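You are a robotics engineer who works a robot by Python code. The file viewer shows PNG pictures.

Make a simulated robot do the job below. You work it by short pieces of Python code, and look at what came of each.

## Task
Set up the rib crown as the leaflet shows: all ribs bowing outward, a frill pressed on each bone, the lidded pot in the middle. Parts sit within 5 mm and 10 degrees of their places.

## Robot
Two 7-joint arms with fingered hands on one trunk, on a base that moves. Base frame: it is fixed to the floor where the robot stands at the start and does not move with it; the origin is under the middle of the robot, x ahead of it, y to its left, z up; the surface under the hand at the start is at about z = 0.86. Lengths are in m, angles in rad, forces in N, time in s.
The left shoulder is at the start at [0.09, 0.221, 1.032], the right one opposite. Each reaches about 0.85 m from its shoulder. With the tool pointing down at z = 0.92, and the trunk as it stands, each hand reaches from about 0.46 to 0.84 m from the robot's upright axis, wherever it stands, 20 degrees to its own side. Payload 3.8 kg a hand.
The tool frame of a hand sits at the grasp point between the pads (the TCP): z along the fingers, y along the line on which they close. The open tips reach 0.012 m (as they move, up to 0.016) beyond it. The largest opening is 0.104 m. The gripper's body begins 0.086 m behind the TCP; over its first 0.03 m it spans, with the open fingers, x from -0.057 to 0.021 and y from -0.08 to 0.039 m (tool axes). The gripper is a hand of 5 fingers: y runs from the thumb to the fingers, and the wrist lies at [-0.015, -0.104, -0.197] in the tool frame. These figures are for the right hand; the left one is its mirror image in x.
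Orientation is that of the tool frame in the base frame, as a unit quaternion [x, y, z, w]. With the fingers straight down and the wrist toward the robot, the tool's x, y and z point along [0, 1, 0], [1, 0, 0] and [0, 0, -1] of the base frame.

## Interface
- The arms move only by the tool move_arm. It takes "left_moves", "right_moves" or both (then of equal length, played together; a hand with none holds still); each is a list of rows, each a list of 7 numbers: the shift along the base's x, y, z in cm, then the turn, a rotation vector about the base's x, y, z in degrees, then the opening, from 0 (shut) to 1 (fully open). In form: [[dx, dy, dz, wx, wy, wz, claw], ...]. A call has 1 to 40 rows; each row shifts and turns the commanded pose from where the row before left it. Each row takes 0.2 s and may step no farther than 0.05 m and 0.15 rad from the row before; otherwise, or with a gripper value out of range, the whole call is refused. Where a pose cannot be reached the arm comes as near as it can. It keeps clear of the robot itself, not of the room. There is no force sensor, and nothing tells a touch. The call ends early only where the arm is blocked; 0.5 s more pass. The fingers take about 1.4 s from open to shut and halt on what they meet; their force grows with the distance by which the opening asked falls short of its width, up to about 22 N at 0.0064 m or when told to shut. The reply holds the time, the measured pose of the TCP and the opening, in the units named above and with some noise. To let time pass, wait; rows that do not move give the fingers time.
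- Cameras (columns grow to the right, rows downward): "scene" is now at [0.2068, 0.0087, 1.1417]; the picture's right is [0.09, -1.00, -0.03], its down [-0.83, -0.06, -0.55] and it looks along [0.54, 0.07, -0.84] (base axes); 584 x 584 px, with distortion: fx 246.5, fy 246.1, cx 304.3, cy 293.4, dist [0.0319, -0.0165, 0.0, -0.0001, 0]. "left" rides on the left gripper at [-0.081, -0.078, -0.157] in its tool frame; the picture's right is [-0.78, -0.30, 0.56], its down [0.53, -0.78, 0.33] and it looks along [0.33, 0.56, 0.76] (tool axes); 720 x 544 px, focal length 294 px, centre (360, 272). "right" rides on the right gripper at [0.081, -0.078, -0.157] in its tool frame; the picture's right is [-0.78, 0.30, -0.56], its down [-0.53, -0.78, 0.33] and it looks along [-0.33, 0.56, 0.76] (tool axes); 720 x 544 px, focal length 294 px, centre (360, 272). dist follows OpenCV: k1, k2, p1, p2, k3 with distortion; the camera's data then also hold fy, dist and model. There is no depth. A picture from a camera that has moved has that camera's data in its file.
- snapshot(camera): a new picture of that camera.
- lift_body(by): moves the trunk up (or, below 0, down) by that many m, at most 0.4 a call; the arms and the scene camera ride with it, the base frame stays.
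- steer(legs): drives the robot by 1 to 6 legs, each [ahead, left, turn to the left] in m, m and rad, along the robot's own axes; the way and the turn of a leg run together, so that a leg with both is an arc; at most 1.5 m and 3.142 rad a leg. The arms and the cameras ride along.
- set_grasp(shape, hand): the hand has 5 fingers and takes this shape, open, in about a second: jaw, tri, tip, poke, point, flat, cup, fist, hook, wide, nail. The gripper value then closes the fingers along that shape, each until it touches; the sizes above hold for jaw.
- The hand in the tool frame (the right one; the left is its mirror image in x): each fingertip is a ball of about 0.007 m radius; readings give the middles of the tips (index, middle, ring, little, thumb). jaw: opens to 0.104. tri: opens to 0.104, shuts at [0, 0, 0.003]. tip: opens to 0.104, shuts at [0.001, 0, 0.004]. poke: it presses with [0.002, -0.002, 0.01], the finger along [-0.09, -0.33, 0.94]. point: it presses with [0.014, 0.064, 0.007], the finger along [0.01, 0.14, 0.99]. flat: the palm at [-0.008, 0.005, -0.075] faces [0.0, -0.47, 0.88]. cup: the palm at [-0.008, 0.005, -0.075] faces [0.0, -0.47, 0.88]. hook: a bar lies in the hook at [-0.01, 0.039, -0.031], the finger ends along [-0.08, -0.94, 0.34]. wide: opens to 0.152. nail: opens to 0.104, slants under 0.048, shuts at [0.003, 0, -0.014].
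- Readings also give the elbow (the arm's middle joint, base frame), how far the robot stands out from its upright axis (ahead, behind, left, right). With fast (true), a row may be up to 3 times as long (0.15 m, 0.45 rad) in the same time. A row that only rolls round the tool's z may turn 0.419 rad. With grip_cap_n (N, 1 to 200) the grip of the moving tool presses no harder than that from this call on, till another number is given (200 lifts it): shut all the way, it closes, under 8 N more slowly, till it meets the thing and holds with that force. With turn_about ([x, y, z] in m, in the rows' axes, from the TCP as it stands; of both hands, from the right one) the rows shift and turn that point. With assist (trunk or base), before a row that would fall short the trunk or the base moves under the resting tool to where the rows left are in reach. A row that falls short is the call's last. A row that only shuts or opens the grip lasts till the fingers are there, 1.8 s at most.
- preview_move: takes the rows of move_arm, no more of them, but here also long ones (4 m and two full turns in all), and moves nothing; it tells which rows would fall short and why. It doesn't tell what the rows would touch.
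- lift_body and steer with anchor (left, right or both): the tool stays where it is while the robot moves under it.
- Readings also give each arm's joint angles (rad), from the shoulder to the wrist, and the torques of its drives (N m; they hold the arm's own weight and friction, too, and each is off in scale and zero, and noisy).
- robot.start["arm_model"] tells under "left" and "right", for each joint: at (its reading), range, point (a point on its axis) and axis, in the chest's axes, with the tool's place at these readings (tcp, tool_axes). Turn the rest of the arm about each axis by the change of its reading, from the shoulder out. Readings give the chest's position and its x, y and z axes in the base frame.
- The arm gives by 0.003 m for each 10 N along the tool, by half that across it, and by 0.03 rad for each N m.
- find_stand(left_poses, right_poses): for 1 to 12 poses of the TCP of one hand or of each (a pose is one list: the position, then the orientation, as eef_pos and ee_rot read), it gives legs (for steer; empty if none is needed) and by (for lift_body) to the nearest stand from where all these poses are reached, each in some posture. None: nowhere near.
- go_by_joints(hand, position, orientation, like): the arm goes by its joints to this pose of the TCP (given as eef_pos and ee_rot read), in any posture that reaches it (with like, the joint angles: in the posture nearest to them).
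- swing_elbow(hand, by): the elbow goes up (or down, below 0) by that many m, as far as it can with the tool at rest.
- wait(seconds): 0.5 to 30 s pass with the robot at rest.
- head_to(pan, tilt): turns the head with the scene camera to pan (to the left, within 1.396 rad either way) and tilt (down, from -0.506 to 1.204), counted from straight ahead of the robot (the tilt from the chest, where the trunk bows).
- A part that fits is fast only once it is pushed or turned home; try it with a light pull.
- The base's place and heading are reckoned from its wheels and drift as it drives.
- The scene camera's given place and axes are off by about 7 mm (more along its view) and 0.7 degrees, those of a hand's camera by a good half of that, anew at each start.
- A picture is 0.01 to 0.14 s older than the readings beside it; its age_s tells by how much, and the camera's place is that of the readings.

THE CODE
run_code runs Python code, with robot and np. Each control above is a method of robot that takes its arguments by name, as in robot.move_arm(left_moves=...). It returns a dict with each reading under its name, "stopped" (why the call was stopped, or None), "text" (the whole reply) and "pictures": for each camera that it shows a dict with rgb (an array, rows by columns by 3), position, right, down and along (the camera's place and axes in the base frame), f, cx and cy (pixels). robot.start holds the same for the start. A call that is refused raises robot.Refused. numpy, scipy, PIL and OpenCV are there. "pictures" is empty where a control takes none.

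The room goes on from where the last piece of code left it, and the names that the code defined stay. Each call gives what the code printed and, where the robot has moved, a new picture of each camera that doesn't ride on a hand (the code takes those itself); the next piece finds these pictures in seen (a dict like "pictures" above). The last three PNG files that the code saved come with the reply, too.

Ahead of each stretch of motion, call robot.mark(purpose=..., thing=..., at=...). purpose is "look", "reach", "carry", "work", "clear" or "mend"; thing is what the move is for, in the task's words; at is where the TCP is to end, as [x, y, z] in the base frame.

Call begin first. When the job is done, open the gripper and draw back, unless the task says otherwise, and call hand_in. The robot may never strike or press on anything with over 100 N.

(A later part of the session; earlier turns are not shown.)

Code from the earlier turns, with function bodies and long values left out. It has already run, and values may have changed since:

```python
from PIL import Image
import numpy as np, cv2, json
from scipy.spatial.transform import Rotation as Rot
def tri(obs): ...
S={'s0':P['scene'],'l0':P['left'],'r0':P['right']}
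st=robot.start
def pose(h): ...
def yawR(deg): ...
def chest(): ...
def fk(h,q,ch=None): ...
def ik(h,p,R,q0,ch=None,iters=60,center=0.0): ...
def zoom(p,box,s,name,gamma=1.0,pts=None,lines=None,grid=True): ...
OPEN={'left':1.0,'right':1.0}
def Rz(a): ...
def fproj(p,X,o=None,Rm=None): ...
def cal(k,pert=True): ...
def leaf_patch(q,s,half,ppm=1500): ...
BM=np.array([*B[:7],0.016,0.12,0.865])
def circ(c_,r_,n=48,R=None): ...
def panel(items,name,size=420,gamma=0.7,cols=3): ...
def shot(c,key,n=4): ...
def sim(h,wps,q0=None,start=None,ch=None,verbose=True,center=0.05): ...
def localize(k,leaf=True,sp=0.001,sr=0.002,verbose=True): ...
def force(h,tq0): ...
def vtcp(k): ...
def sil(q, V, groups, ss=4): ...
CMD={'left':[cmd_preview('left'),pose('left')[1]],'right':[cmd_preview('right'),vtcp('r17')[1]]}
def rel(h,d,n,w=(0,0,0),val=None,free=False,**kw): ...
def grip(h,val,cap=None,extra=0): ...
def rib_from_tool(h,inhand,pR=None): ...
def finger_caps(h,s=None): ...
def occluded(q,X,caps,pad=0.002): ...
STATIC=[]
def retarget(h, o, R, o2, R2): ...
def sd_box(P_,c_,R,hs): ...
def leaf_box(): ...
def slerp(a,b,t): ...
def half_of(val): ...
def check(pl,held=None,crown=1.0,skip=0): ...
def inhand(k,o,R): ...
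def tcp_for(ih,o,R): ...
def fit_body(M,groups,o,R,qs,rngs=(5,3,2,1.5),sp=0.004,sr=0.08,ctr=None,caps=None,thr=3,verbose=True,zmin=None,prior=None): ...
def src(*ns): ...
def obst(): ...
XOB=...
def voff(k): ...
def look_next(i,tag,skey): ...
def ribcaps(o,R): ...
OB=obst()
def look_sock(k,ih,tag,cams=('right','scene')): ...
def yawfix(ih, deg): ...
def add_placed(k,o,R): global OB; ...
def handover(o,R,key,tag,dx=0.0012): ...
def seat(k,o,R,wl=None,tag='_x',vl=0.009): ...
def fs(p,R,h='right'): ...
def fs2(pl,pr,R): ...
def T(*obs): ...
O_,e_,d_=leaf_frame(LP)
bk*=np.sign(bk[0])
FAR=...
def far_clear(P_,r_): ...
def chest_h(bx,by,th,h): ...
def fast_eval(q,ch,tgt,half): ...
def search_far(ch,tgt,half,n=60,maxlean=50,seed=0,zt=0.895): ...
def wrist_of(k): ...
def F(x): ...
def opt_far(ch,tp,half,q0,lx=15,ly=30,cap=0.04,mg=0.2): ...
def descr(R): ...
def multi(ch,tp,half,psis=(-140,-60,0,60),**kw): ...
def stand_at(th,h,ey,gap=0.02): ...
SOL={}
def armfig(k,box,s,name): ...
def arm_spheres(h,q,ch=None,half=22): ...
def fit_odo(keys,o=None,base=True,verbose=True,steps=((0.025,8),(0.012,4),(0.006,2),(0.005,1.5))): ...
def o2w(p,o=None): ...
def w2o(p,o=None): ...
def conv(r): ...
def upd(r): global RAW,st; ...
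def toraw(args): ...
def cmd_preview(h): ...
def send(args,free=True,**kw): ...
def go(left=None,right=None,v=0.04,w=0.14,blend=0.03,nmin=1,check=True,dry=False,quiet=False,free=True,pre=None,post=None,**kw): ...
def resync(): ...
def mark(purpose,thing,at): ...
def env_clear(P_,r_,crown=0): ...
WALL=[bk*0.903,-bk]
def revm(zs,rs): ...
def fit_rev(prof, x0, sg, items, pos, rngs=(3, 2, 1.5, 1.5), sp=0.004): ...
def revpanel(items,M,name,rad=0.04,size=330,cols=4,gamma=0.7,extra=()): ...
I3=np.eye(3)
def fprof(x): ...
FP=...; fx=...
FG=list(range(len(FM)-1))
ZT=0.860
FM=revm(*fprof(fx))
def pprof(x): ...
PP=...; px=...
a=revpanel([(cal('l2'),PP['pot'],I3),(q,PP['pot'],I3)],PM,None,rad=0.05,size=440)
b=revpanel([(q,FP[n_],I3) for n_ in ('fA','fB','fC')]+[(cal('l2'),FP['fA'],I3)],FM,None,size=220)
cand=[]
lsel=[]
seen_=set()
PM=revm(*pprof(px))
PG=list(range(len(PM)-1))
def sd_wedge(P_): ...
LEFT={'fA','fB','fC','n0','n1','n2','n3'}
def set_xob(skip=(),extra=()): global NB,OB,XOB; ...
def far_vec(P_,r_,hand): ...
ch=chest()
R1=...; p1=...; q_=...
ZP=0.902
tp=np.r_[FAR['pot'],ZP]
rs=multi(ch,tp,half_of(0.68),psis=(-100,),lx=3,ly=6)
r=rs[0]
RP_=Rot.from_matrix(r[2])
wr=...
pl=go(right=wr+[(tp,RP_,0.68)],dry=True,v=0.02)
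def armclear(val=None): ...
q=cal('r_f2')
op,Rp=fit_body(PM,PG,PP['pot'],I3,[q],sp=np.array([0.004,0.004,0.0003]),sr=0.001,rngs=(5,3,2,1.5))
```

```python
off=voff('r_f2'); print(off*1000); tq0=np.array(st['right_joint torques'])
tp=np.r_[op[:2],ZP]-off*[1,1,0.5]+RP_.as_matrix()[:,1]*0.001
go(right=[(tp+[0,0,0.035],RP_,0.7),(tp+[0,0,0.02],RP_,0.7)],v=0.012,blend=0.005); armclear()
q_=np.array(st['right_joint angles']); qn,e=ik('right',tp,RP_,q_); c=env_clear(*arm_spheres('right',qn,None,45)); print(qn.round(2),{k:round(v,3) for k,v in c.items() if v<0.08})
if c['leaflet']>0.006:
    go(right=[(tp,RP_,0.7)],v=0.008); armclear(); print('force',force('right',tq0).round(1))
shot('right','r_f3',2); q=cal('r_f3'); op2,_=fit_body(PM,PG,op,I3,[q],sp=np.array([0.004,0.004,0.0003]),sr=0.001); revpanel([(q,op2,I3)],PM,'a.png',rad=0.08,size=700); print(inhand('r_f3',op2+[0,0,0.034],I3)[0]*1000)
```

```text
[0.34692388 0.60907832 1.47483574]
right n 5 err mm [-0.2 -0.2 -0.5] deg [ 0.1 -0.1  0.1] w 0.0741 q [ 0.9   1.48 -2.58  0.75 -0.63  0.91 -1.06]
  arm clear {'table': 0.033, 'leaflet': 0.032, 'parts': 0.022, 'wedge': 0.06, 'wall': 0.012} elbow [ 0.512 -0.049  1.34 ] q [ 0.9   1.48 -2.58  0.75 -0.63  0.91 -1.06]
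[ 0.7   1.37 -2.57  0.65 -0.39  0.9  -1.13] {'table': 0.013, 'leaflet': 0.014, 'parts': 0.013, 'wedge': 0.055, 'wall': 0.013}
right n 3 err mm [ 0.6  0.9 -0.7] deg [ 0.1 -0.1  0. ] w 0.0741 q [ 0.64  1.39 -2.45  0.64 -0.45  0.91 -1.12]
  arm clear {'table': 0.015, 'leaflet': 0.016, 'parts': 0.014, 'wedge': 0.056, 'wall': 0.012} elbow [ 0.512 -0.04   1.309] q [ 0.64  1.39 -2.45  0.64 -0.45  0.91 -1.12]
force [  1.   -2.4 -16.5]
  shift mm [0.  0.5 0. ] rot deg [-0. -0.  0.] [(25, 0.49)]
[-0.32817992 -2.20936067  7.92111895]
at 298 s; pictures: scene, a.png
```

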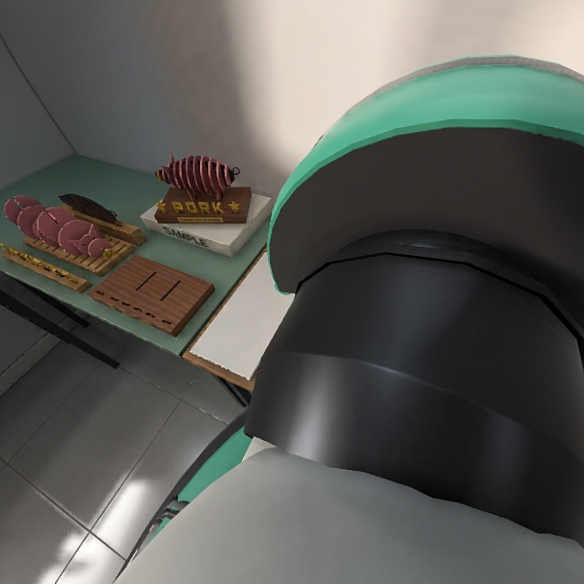

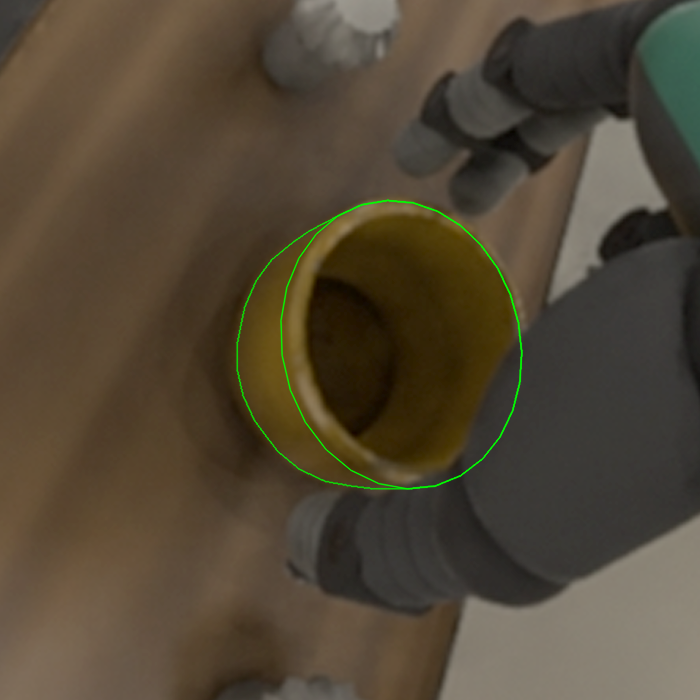

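```python
mark('reach','pot',pose('right')[0])
grip('right',0,cap=12)
shot('right','r_f4',2); q=cal('r_f4'); op3,Rp3=fit_body(PM,PG,op2,I3,[q],sp=np.array([0.004,0.004,0.0004]),sr=np.array([0.02,0.02,0.001])); revpanel([(q,op3,Rp3)],PM,'a.png',rad=0.08,size=600)
ihP=inhand('r_f4',op3,I3); print(ihP[0]*1000)
t_=np.arange(10)*np.pi/5; PS=(np.vstack([np.c_[0.02*np.cos(t_),0.02*np.sin(t_),0*t_+z] for z in (0.018,0.034)]+[np.c_[0.014*np.cos(t_),0.014*np.sin(t_),0*t_+0.007]]),np.r_[np.full(20,0.011),np.full(10,0.007)])
CUP=np.array([BM[0],BM[1],0.946]); q_=np.array(st['right_joint angles'])
for psi in (-60,-98,-120,-143,-165,-188,-210):
    dR=Rz(psi+98); pC,RC=tcp_for(ihP,CUP,dR.as_matrix()); p1,R1=CMD['right']
    wr=[(p1+[0,0,0.1],R1,0),(p1+[-0.012,0,0.27],R1,0),(np.array([0.62,-0.15,1.185]),Rz((psi+98)*0.4)*R1,0),(pC+[0.05,0,0.12],Rz((psi+98)*0.9)*R1,0),(pC+[0,0,0.08],RC,0),(pC,RC,0)]
    print(psi,end=' '); qe,_,_,_=sim('right',wr); print('     ',{k:round(v,3) for k,v in env_clear(*arm_spheres('right',qe,None,45)).items() if v<0.08}); go(right=wr,dry=True)
```

```text
right grip 0 w 0.054 tips [[0.0083, 0.0299, 0.0053], [-0.0091, 0.0318, 0.0033], [-0.0002, -0.039, 0.0027]] None
  shift mm [-0.3 -0.1  0.1] rot deg [-0.2 -0.1  0. ] [(20, 0.71)]
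[-0.81218124 -0.36234933 41.63542414]
-60 right n 19 worst 0.0904 minmargin 0.0 q [ 1.32  2.57 -2.57  2.51 -2.68  1.36 -0.33] elbow [ 0.37 -0.28  1.42]
      {'table': 0.078, 'parts': -0.022}
PREVIEW 21 right hand would fall short: row 11, 12, 13, 14, 15, 16, 17, 18 (row 11: joint 2 at its end (1 is at the shoulder); short by 0.037 m and 0.07 rad; the last pose is in reach with the trunk moved by -0.4 m; with assist the robot looks for a place from which the rows are in reach)
-98 right n 19 worst 0.0503 minmargin 0.0 q [-0.96  2.28 -0.8   2.51  0.78 -0.34 -1.82] elbow [0.48 0.1  1.47]
      {'parts': 0.001}
PREVIEW 21 right hand would fall short: row 11, 12, 13, 14, 15, 16, 17, 18 (row 11: joint 2 at its end (1 is at the shoulder); short by 0.016 m and 0.0 rad; the last pose is in reach with the trunk moved by -0.4 m; with assist the robot looks for a place from which the rows are in reach)
-120 right n 19 worst 0.0342 minmargin 0.0 q [-1.    2.36 -0.86  2.47 -0.51 -0.01 -0.23] elbow [0.47 0.12 1.47]
      {'parts': 0.008}
PREVIEW 21 right hand would fall short: row 12, 13, 14, 15, 16, 17, 18 (row 12: joint 2 at its end (1 is at the shoulder); short by 0.035 m and 0.035 rad; another posture of the arm reaches the last pose; with assist the robot looks for a place from which the rows are in reach)
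-143 right n 19 worst 0.0321 minmargin 0.0 q [-0.12  2.14 -1.51  2.39 -1.07  0.38  0.35] elbow [ 0.49 -0.04  1.51]
      {'parts': 0.006}
PREVIEW 21 right hand would fall short: row 12, 13, 14, 15, 16, 17 (row 12: joint 2 at its end (1 is at the shoulder); short by 0.011 m and 0.017 rad; another posture of the arm reaches the last pose; with assist the robot looks for a place from which the rows are in reach)
-165 right n 20 worst 0.035 minmargin 0.0 q [-0.41  2.15 -1.4   2.31  0.17  0.37 -0.55] elbow [ 0.49 -0.    1.51]
      {'parts': 0.008}
PREVIEW 21 right hand would fall short: row 13, 14, 15, 16 (row 13: joint 2 at its end (1 is at the shoulder); short by 0.03 m and 0.07 rad; another posture of the arm reaches the last pose; with assist the robot looks for a place from which the rows are in reach)
-188 right n 21 worst 0.0017 minmargin 0.0 q [-0.27  2.11 -1.61  2.25  0.49  0.52 -0.61] elbow [ 0.49 -0.03  1.5 ]
      {'parts': 0.005}
PREVIEW 22 right hand would fall short: row 15, 16 (row 15: joint 2 at its end (1 is at the shoulder); short by 0.029 m and 0.105 rad; another posture of the arm reaches the last pose; with assist the robot looks for a place from which the rows are in reach)
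-210 right n 23 worst 0.0 minmargin 0.0 q [ 0.17  2.13 -2.02  2.22  0.49  0.57 -0.4 ] elbow [ 0.48 -0.09  1.51]
      {'parts': 0.008}
PREVIEW 24 every row is in reach
at 300 s; pictures: scene, a.png
```

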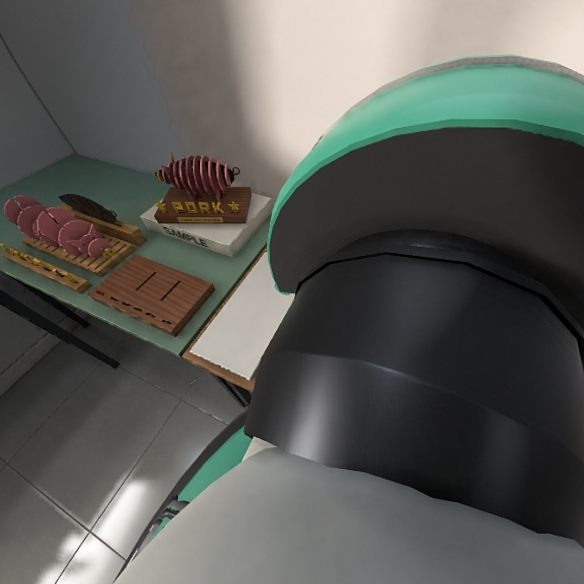

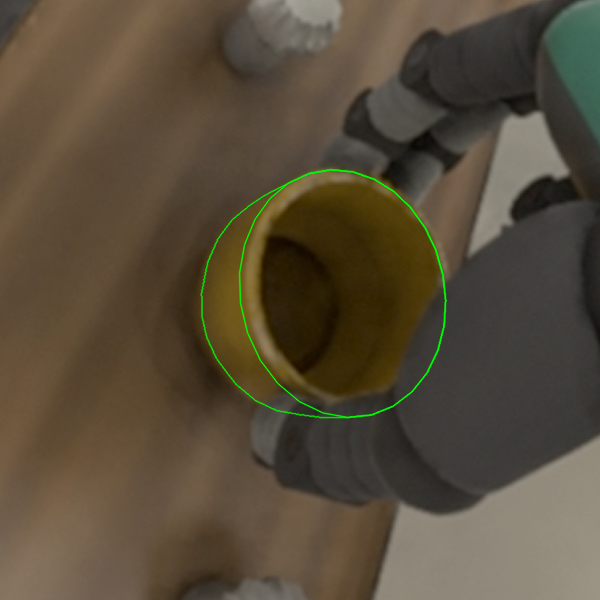

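```python
p1,R1=CMD['right']
wr=[(p1+[0,0,0.05],R1,0),(p1+[0,0,0.13]-bk*0.008,R1,0),(p1+[0,0,0.275]-bk*0.02,R1,0)]
pl=go(right=wr,dry=True,v=0.025); check(pl,held={'right':ihP,'shape':PS},crown=0)
mark('carry','pot',CUP+[0,0,0.042])
go(right=wr,v=0.025,blend=0.01,pre={'right':[[0,0,0.5,0,0,0,0]]}); armclear()
shot('right','r_f5',2); q=cal('r_f5'); o,R=rib_from_tool('right',ihP,vtcp('r_f5'))
zoom(q,(280,220,440,400),5,'a.png',0.6,lines=sil(q,PM@R.T+o,PG)[3]+[fproj(q,circ(o+R@[0,0,0.0435],0.0293,R=R))]); print(st['right_fingertips'])
```

```text
PREVIEW 13 every row is in reach
  clear {'r:table': (0.002, 1), 'r:leaflet': (0.026, 1), 'r:parts': (0.031, 1), 'r:wedge': (0.058, 1), 'r:wall': (0.013, 2)} n 13
right n 14 err mm [0.8 0.1 5.4] deg [ 0.1  0.1 -0.1] w 0.0482 q [ 0.61  2.29 -1.54  1.36 -1.28  1.38 -0.93]
  arm clear {'leaflet': 0.08, 'wall': 0.034} elbow [ 0.451 -0.154  1.523] q [ 0.61  2.29 -1.54  1.36 -1.28  1.38 -0.93]
[[0.0091, 0.0292, 0.0038], [-0.0077, 0.0299, 0.0028], [-0.0249, -0.005, -0.0639], [-0.0366, -0.0053, -0.0696], [-0.0005, -0.0366, 0.0027]]
at 303 s; pictures: scene, a.png
```

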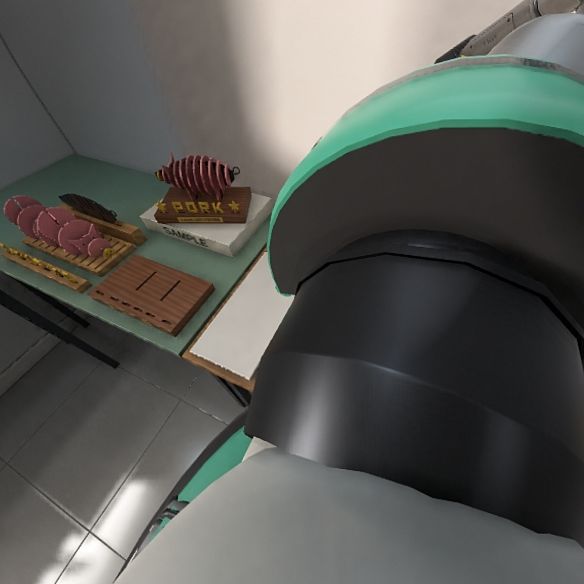

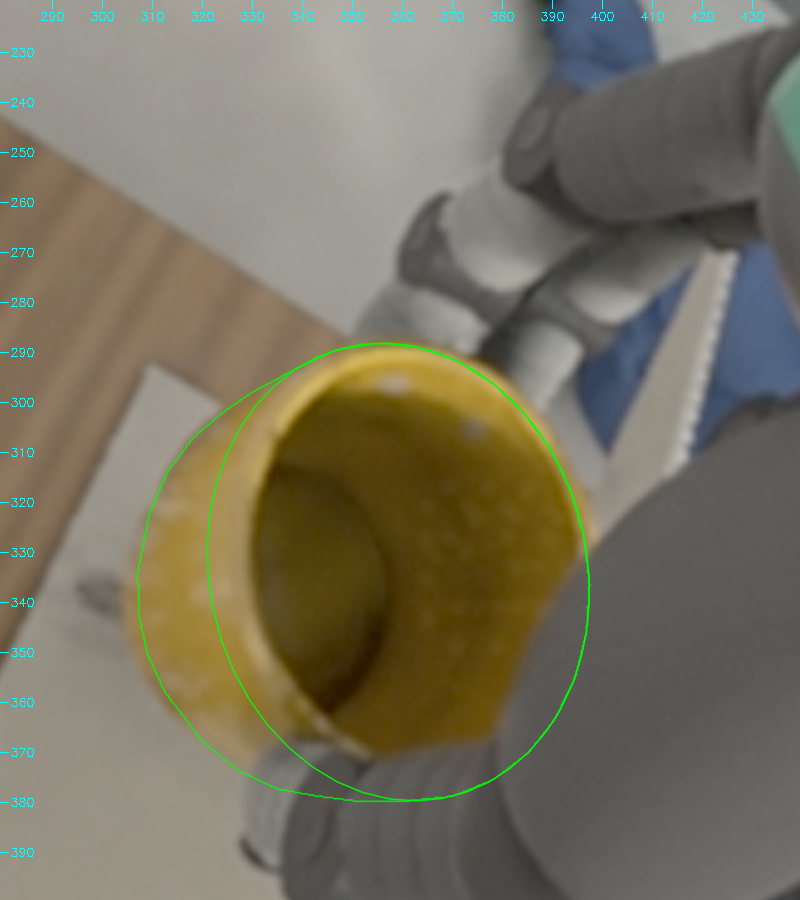

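```python
ihP=(ihP[0]+[0,-0.002,0],ihP[1]); psi=-210.3; dR=Rz(psi+98); pC,RC=tcp_for(ihP,CUP,dR.as_matrix()); p1,R1=CMD['right']
def pot_wps(zm):
    return [(np.array([0.69,-0.16,1.185]),Rz(-12)*R1,0),(np.array([0.59,-0.145,1.18]),Rz(-55)*R1,0),(np.array([0.49,-0.135,zm]),Rz(-98)*R1,0),(pC+[0.02,0,0.10],RC,0),(pC+[0,0,0.075],RC,0),(pC+[0,0,0.045],RC,0)]
wr=pot_wps(1.13); pl=go(right=wr,dry=True,v=0.03); w=check(pl,held={'right':ihP,'shape':PS},crown=0); sim('right',wr)
assert min(v[0] for v in w.values())>0.008
go(right=wr,v=0.03,blend=0.02); armclear(0.6)
shot('right','r_c1p',2); Image.fromarray(S['r_c1p']['rgb']).save('b.png'); q=localize('r_c1p'); o,R=rib_from_tool('right',ihP,vtcp('r_c1p'))
zoom(q,(240,220,440,420),4.5,'a.png',0.6,lines=sil(q,PM@R.T+o,PG)[3]+[fproj(q,circ(o+R@[0,0,0.0435],0.0293,R=R)),(fproj(q,circ([*BM[:2],0.954],0.029)),(255,0,255)),(fproj(q,circ([*BM[:2],0.954],0.0245)),(255,0,255))]); print(o,voff('r_c1p')*1000,st['right_fingertips'])
```

```text
PREVIEW 20 every row is in reach
  clear {'r:leaflet': (0.02, 4), 'r:parts': (0.037, 20), 'r:wall': (0.044, 1)} n 20
right n 17 worst 0.0 minmargin 0.0 q [ 0.15  2.32 -2.    2.32  0.33  0.63 -0.27] elbow [ 0.45 -0.1   1.56]
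right n 20 err mm [ 0.3 -0.9 -0.7] deg [-0.2 -0.2 -0. ] w 0.0479 q [ 0.2   2.33 -2.03  2.32  0.28  0.62 -0.23]
  arm clear {'parts': 0.031} elbow [ 0.447 -0.103  1.559] q [ 0.2   2.33 -2.03  2.32  0.28  0.62 -0.23]
r_c1p leaf 2 base 33 med 0.19 [-0.1  0.8 -0.7  0.1  0.5 -0.7]
[ 0.37273179 -0.12923295  0.98940768] [ 1.18813394 -1.130513   -0.9551314 ] [[0.0091, 0.0292, 0.0038], [-0.0097, 0.0301, 0.0027], [-0.0249, -0.005, -0.0639], [-0.0366, -0.0053, -0.0696], [-0.0005, -0.0366, 0.0027]]
at 308 s; pictures: scene, b.png, a.png
```

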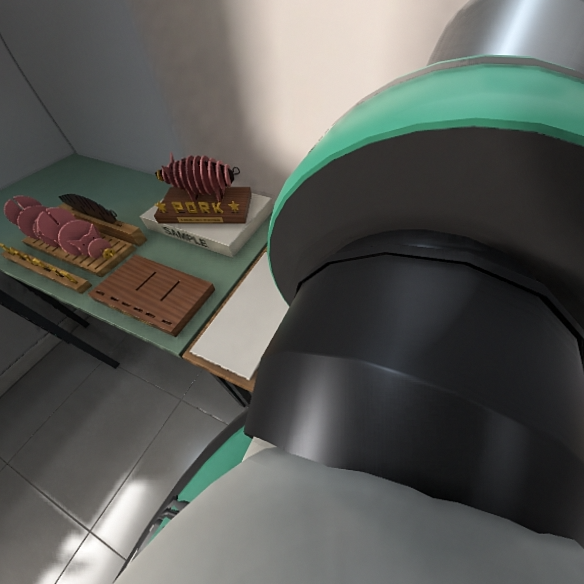

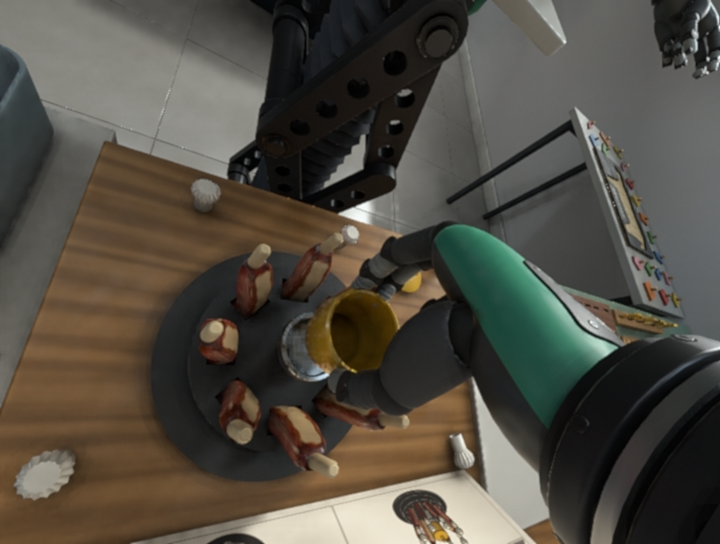

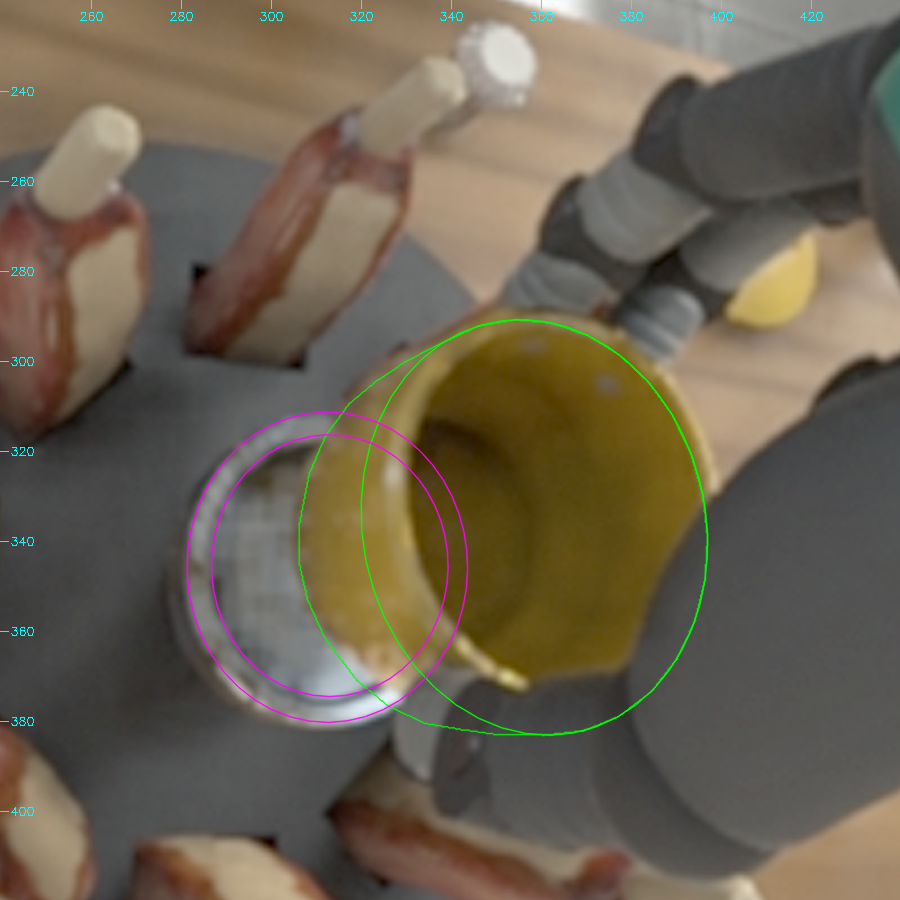

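```python
box=(295,275,415,395)
ims=[zoom(S[k],box,6,None,0.55,grid=False) for k in ('r_f3','r_c1p')]
for im in ims:
    for t in range(0,720,100): cv2.putText(im,str(t),(t,12),0,0.4,(0,255,255),1); cv2.putText(im,str(t),(0,t+4),0,0.4,(0,255,255),1); cv2.line(im,(t,0),(t,6),(0,255,255)); 
Image.fromarray(np.hstack(ims)).save('a.png'); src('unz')
```

```text
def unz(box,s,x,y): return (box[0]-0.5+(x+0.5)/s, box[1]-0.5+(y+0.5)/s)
at 308 s; pictures: a.png
```

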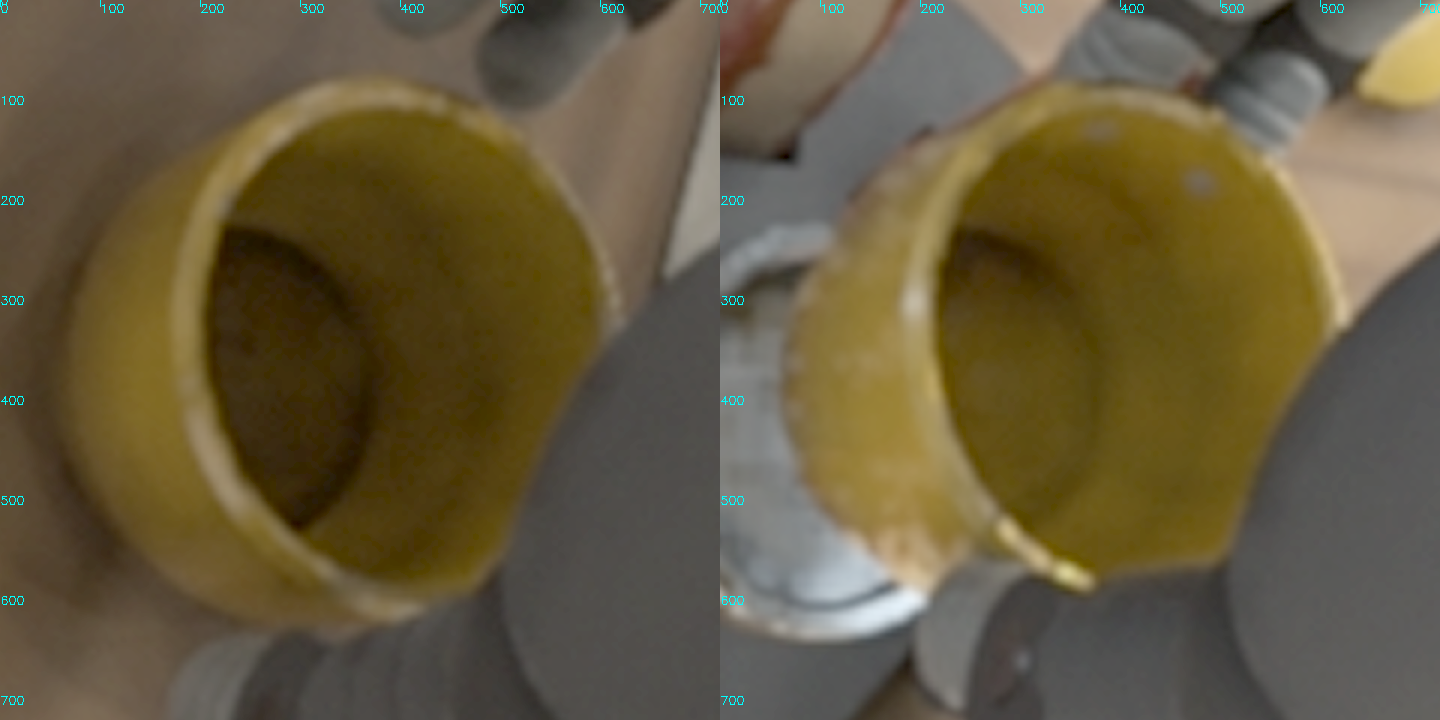

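```python
ihP=(np.array([-0.0009,-0.0015,0.0419]),ihP[1]); o,R=rib_from_tool('right',ihP,vtcp('r_c1p'))
wp=[(*retarget('right',o,R,CUP+[0,0,h_],R),0) for h_ in (0.025,0.003)]
mark('carry','pot',CUP+[0,0,0.042])
go(right=wp,v=0.009,blend=0.004,free=False); armclear(0.55)
shot('right','r_c2p',1); q=localize('r_c2p'); o,R=rib_from_tool('right',ihP,vtcp('r_c2p')); print('pot-cup mm',((o-CUP)*1000).round(1))
tq0=np.array(st['right_joint torques'])
if np.linalg.norm((o-CUP)[:2])<0.003:
    d=CUP+[0,0,-0.0015]-o; rel('right',d,2); print('force',force('right',tq0).round(1))
    shot('right','r_c3p',1); q=localize('r_c3p'); o,R=rib_from_tool('right',ihP,vtcp('r_c3p')); print('pot-cup mm',((o-CUP)*1000).round(1))
Image.fromarray(np.hstack([zoom(S[k],(270,265,420,415),4.6,None,0.55,grid=False) for k in ('r_c2p',list(S)[-1])])).save('a.png')
```

```text
right n 6 err mm [ 0.2 -0.7  1.1] deg [ 0.  -0.2  0.1] w 0.0477 q [ 0.29  2.19 -2.09  2.25  0.32  0.54 -0.26]
  arm clear {'parts': 0.019} elbow [ 0.47  -0.117  1.522] q [ 0.29  2.19 -2.09  2.25  0.32  0.54 -0.26]
r_c2p leaf 1 base 36 med 0.18 [-0.6  0.1 -1.  -1.3 -0.2  0.9]
pot-cup mm [-0.6  0.5  4. ]
right moved mm [ 0.5  0.7 -5.7] deg [-0.1 -0.1 -0.1] w 0.0477 None
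force [ 0.3 -0.3  5.2]
r_c3p leaf 0 base 38 med 0.2 [ 0.6  0.1 -0.3 -0.6 -1.9 -1.9]
pot-cup mm [ 0.   0.6 -0.1]
at 310 s; pictures: scene, a.png
```

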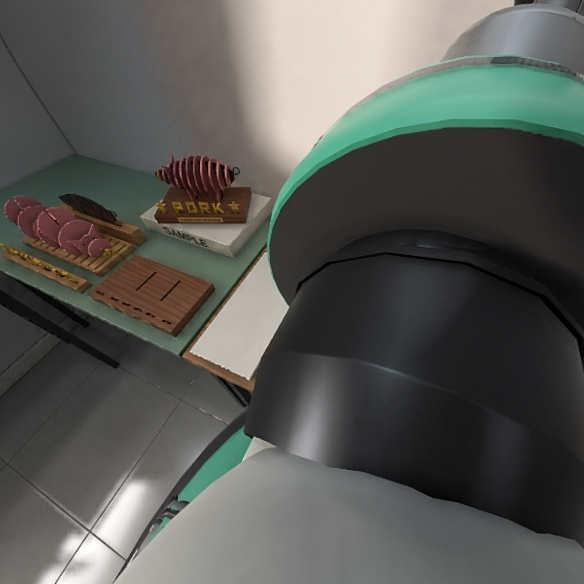

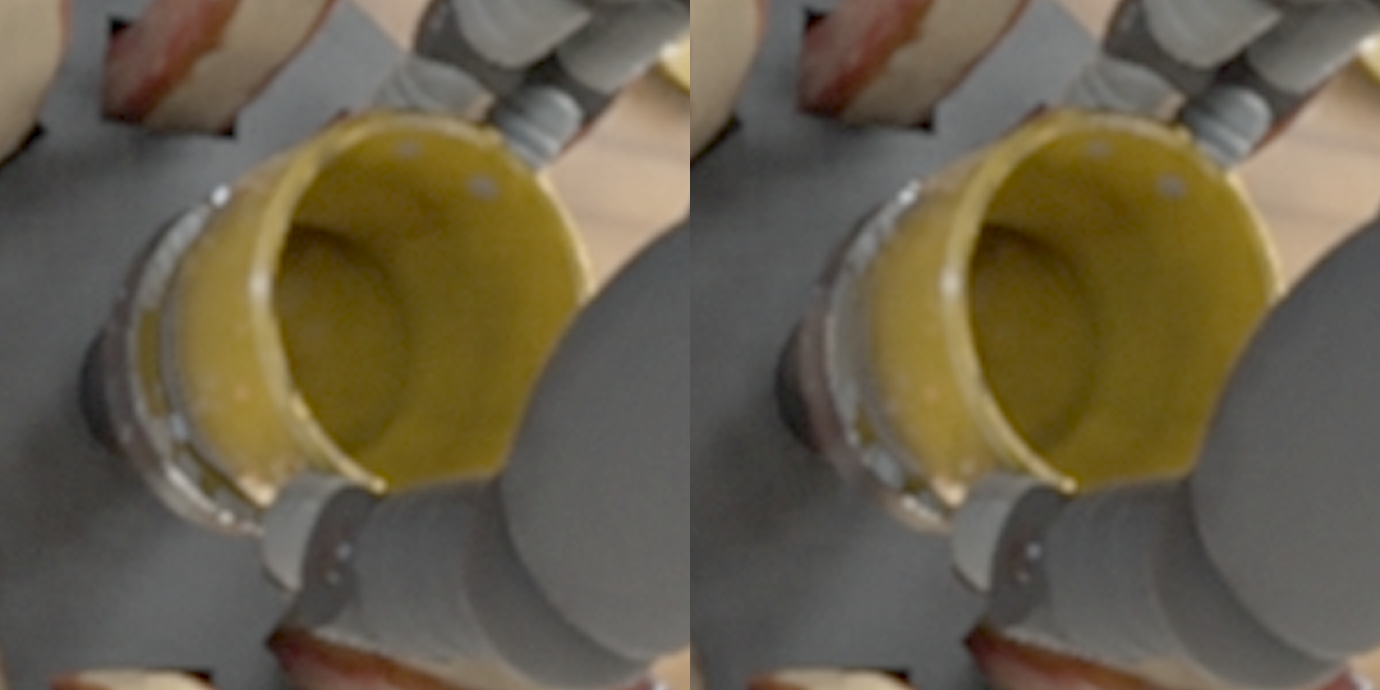

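```python
mark('clear','pot',pose('right')[0])
grip('right',0.68); armclear()
shot('right','r_c4p',3); q=localize('r_c4p'); a=zoom(q,(270,265,420,415),4.6,None,0.55,grid=False,lines=[(fproj(q,circ([*BM[:2],0.954],0.029)),(255,0,255)),fproj(q,circ(CUP+[0,0,0.0435],0.027))]); Image.fromarray(a).save('a.png')
def lprof(x):
    R_,z0,z1,zk,rk0,rk1,H,rt=x; return np.array([z0,z1,(z1+zk)/2+0.001,zk,zk+1e-4,H-0.003,H]),np.array([R_,R_,(R_+rk0)/2+0.002,rk0+0.0005,rk0,rk1,rt])
items=[(cal(k),'lid') for k in lsel[:14]+['l_p1']]
X,res=tri([(cal('r_r1'),425/1.6,206/1.6),(cal('l_p1'),704,211)]); print('knob top',X,res)
lx_,LPOS=fit_rev(lprof,np.array([31,6,8,14,6.2,7,27,5.5])/1000,np.array([2,3,3,1,0.3,0.3,0.3,0.3])/1000,items,{'lid':np.array([X[0],X[1],ZT])},rngs=(5,3,2,1.5))
LM=revm(*lprof(lx_)); LG=list(range(len(LM)-1))
ims=[]
for q_,_ in items[:7]+items[-1:]:
    V=LM+LPOS['lid']; ims.append(revpanel([(q_,LPOS['lid'],I3)],LM,None,rad=0.045,extra=[np.vstack([V[4],V[4,:1]]),np.vstack([V[5],V[5,:1]])]))
Image.fromarray(np.vstack([np.hstack(ims[:4]),np.hstack(ims[4:])])).save('b.png')
```

```text
right grip 0.68 w 0.0721 tips [[0.0092, 0.0429, 0.0037], [-0.0076, 0.0418, 0.0043], [-0.0002, -0.0442, 0.0034]] None
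  arm clear {'parts': 0.006} elbow [ 0.47  -0.115  1.518] q [ 0.3   2.17 -2.09  2.24  0.33  0.53 -0.26]
r_c4p leaf 0 base 38 med 0.23 [ 0.   0.5  0.   0.8 -1.   0.5]
knob top [0.2695344  0.07784    0.88512579] [array([0.7, 0.2]), array([1.4, 0.4])]
  shape mm [29.5  7.   7.4 14.   6.2  7.  27.   5.5] {'lid': [0.2695, 0.0767]} med 0.15 327
at 312 s; pictures: scene, a.png, b.png
```

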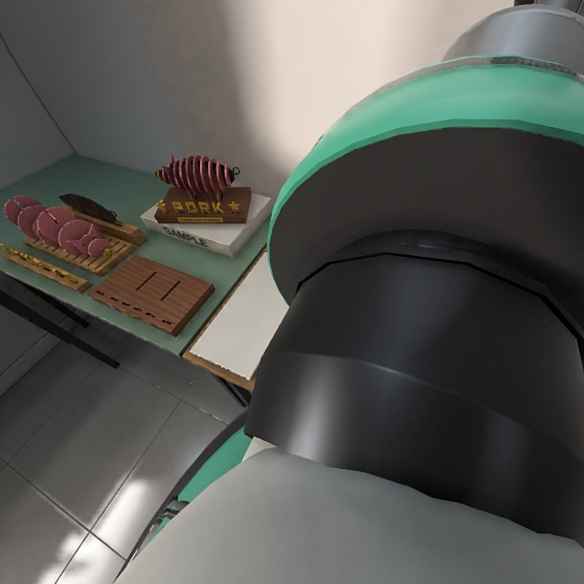

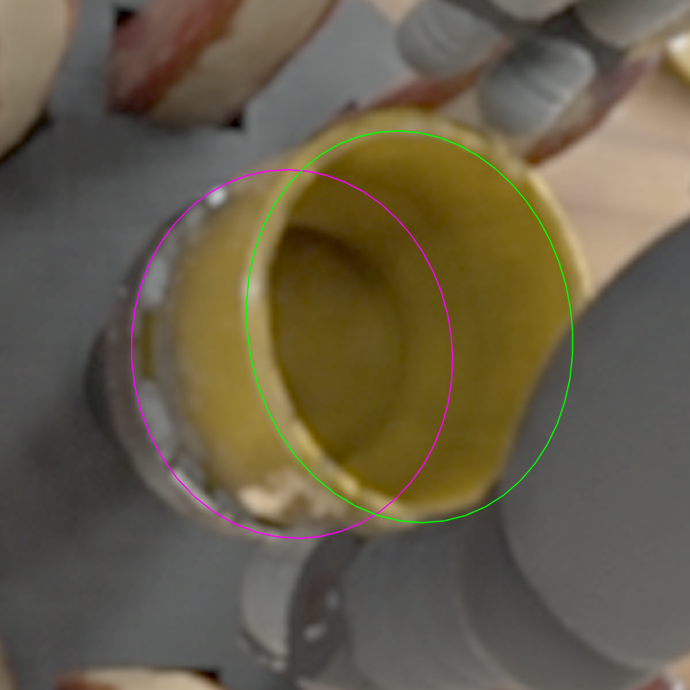

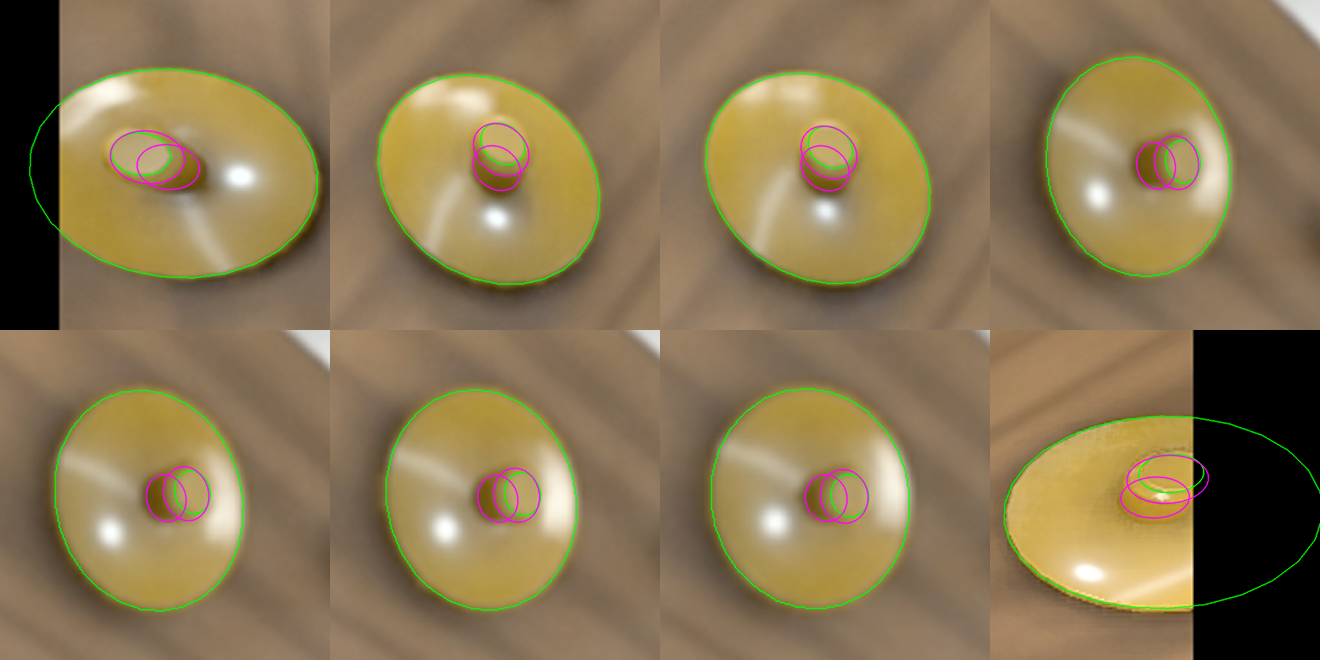

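```python
lx_[[0,3,4,5]]=[0.030,0.0125,0.0065,0.007]; LM=revm(*lprof(lx_)); LID=LPOS['lid']
POTS=[(*(CUP[:2]+0.02*np.array([np.cos(t),np.sin(t)])),z,0.011) for t in np.arange(10)*np.pi/5 for z in (0.964,0.981)]
set_xob(skip=('lid',),extra=POTS)
p1,R1=CMD['right']; RL_=yawR(-200); pL=LID+[0,0,0.0285]+RL_.as_matrix()[:,1]*0.002
w1=[(p1+[0,0,0.065],R1,0.68)]
wr=[(p1+[0,0,0.065],R1,0.68),(np.array([0.33,-0.02,1.06]),slerp(R1,RL_,0.6),0.45),(pL+[0.005,-0.005,0.11],RL_,0.32),(pL+[0,0,0.045],RL_,0.3)]
pl=go(right=wr+[(pL,RL_,0.3)],dry=True); check(pl,crown=0); sim('right',wr+[(pL,RL_,0.3)])
```

```text
PREVIEW 12 right hand would fall short: row 5, 6, 7 (row 5: joint 4 at its end (1 is at the shoulder); short by 0.033 m and 0.035 rad; another posture of the arm reaches the last pose; with assist the robot looks for a place from which the rows are in reach)
  clear {'r:table': (0.002, 12), 'r:parts': (0.01, 1)} n 12
right n 10 worst 0.0121 minmargin 0.0 q [-1.15  1.71 -0.15  2.18 -0.12  0.04  0.56] elbow [ 0.52 -0.02  1.37]
at 312 s; pictures: scene
```

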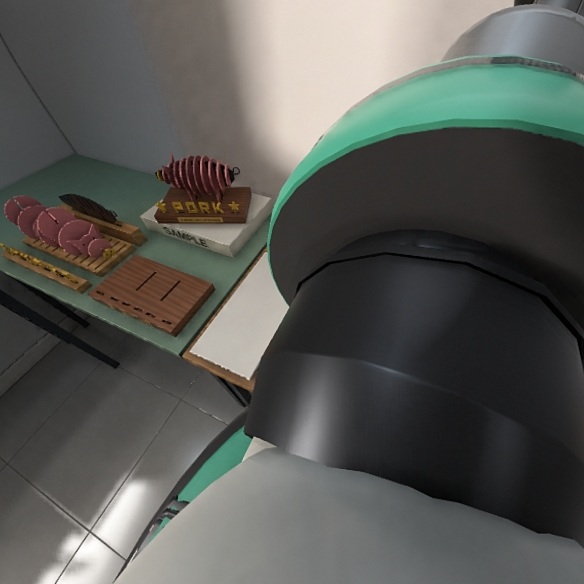

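```python
def lid_path(psi):
    RL_=yawR(psi); pL=LID+[0,0,0.0285]+RL_.as_matrix()[:,1]*0.002
    return RL_,pL,[(p1+[0.002,0,0.058],R1,0.68),(np.array([0.41,-0.035,1.045]),slerp(R1,RL_,0.45),0.5),(np.array([0.365,0.05,0.995]),slerp(R1,RL_,0.8),0.35),(pL+[0.012,0,0.06],RL_,0.3),(pL+[0,0,0.04],RL_,0.3)]
for psi in (-170,-145,-120):
    RL_,pL,wr=lid_path(psi); back=wr[::-1][:-1]+[(np.array([*CUP[:2],1.045]),yawR(-210),0.1)]
    print(psi); pl=go(right=wr+[(pL,RL_,0.3)],dry=True,blend=0.02); check(pl,crown=0); sim('right',wr+[(pL,RL_,0.3)])
    go(right=wr+[(pL,RL_,0.3)]+back,dry=True,blend=0.01)
```

```text
-170
PREVIEW 12 every row is in reach
  clear {'r:table': (0.002, 12), 'r:parts': (0.011, 1)} n 12
right n 11 worst 0.0142 minmargin 0.0 q [-0.77  1.32 -0.23  2.12 -1.55  0.78  1.45] elbow [ 0.5  -0.1   1.31]
PREVIEW 21 every row is in reach
-145
PREVIEW 14 every row is in reach
  clear {'r:table': (0.018, 13), 'r:parts': (0.011, 1)} n 14
right n 12 worst 0.0854 minmargin 0.0 q [-1.15  2.15 -0.06  2.15 -1.2   0.34  1.27] elbow [0.49 0.1  1.42]
PREVIEW 24 every row is in reach
-120
PREVIEW 16 right hand would fall short: row 14, 15, 16 (row 14: joint 1, 2 at its end (1 is at the shoulder); short by 0.008 m and 0.017 rad; another posture of the arm reaches the last pose; with assist the robot looks for a place from which the rows are in reach)
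  clear {'r:table': (0.05, 16), 'r:parts': (0.011, 1)} n 16
right n 15 worst 0.0525 minmargin 0.0 q [-1.15  2.57 -0.05  2.24 -0.59  0.36  0.52] elbow [0.42 0.19 1.45]
PREVIEW 29 right hand would fall short: row 14, 15 (row 14: joint 1, 2 at its end (1 is at the shoulder); short by 0.011 m and 0.017 rad; another posture of the arm reaches the last pose; with assist the robot looks for a place from which the rows are in reach)
at 312 s; pictures: scene
```

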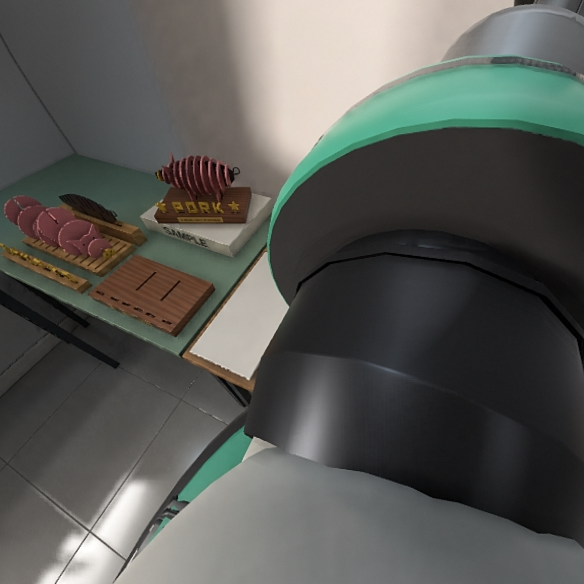

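```python
RL_,pL,wr=lid_path(-175)
mark('reach','lid',pL)
go(right=wr,v=0.025,w=0.1,blend=0.015); armclear()
shot('right','r_l1',3); q=localize('r_l1'); Image.fromarray(q['rgb']).save('b.png')
ol,_=fit_body(LM,LG,LID,I3,[q],sp=np.array([0.004,0.004,0.0003]),sr=0.001,rngs=(5,3,2,1.5)); print(ol,voff('r_l1')*1000)
V=LM+ol; a=revpanel([(q,ol,I3)],LM,None,rad=0.05,size=600,extra=[np.vstack([V[4],V[4,:1]]),np.vstack([V[5],V[5,:1]])])
b=revpanel([(q,CUP,I3)],PM,None,rad=0.06,size=600); Image.fromarray(np.hstack([a,b])).save('a.png')
```

```text
right n 17 err mm [-1.5  1.7  0.5] deg [ 0.  -0.2 -0.1] w 0.0326 q [-1.03  2.07 -0.22  2.26 -0.21  0.18  0.59]
  arm clear {'table': 0.042, 'parts': 0.057} elbow [0.502 0.066 1.426] q [-1.03  2.07 -0.22  2.26 -0.21  0.18  0.59]
r_l1 leaf 0 base 19 med 0.18 [ 0.2 -0.8  0.   2.4 -1.4 -0.1]
  shift mm [ 0.1  0.2 -0.1] rot deg [-0. -0. -0.] [(26, 0.32)]
[0.26962152 0.07686274 0.85993374] [ 2.05388023 -1.27913191  0.62506625]
at 316 s; pictures: scene, b.png, a.png
```

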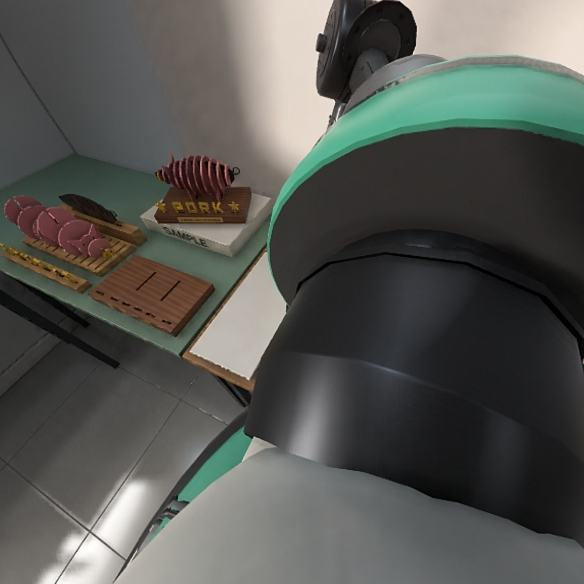

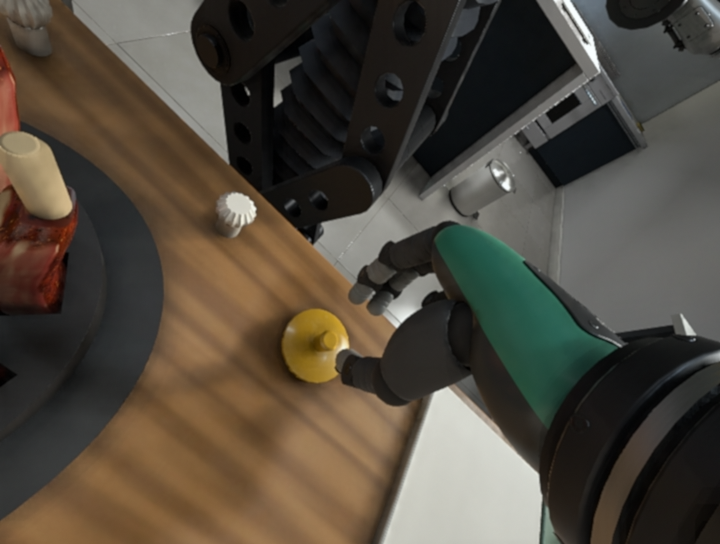

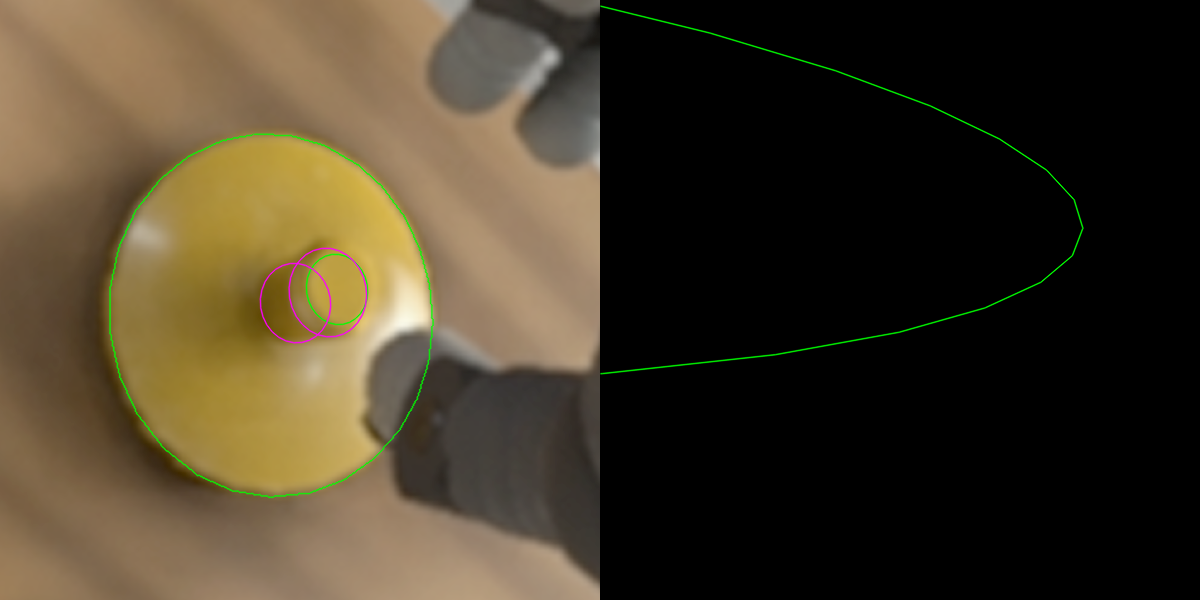

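```python
off=voff('r_l1'); pL=ol+[0,0,0.029]+RL_.as_matrix()[:,1]*0.002-off
go(right=[(pL+[0,0,0.02],RL_,0.3),(pL,RL_,0.28)],v=0.009,blend=0.005)
shot('right','r_l2',2); q=localize('r_l2'); o2,_=fit_body(LM,LG,ol,I3,[q],sp=np.array([0.004,0.004,0.0003]),sr=0.001); ihK=inhand('r_l2',o2,I3); print('lid in tool',ihK[0]*1000)
if abs(ihK[0][0])<0.002:
    grip('right',0,cap=5)
    shot('right','r_l3',1); q=localize('r_l3'); o3,_=fit_body(LM,LG,o2,I3,[q],sp=np.array([0.004,0.004,0.0003]),sr=0.001); ihK=inhand('r_l3',o3,I3); print('lid in tool',ihK[0]*1000)
Image.fromarray(np.hstack([zoom(S[k],(280,260,420,400),5,None,0.6,grid=False) for k in ('r_l2',list(S)[-1])])).save('a.png')
```

```text
right n 6 err mm [ 0.8 -0.3 -0.1] deg [ 0.   0.  -0.1] w 0.0285 q [-0.65  1.43 -0.42  2.13 -1.47  0.61  1.5 ]
r_l2 leaf 0 base 10 med 0.09 [ 0.4 -1.   0.3  1.  -1.   1.1]
  shift mm [-0.3 -0.  -0. ] rot deg [ 0.  0. -0.] [(18, 0.29)]
lid in tool [ 0.51029014 -2.40887005 27.57264501]
right grip 0 w 0.0052 tips [[0.0095, 0.0111, 0.0055], [-0.0099, 0.0085, 0.0032], [0.0, -0.0134, 0.0024]] None
r_l3 leaf 0 base 9 med 0.1 [ 0.3 -0.9 -0.7 -0.1 -0.6  0.2]
  shift mm [-3.8 -1.  -0. ] rot deg [ 0. -0. -0.] [(18, 0.56)]
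lid in tool [ 1.19416429  1.63279101 26.77016551]
at 320 s; pictures: scene, a.png
```

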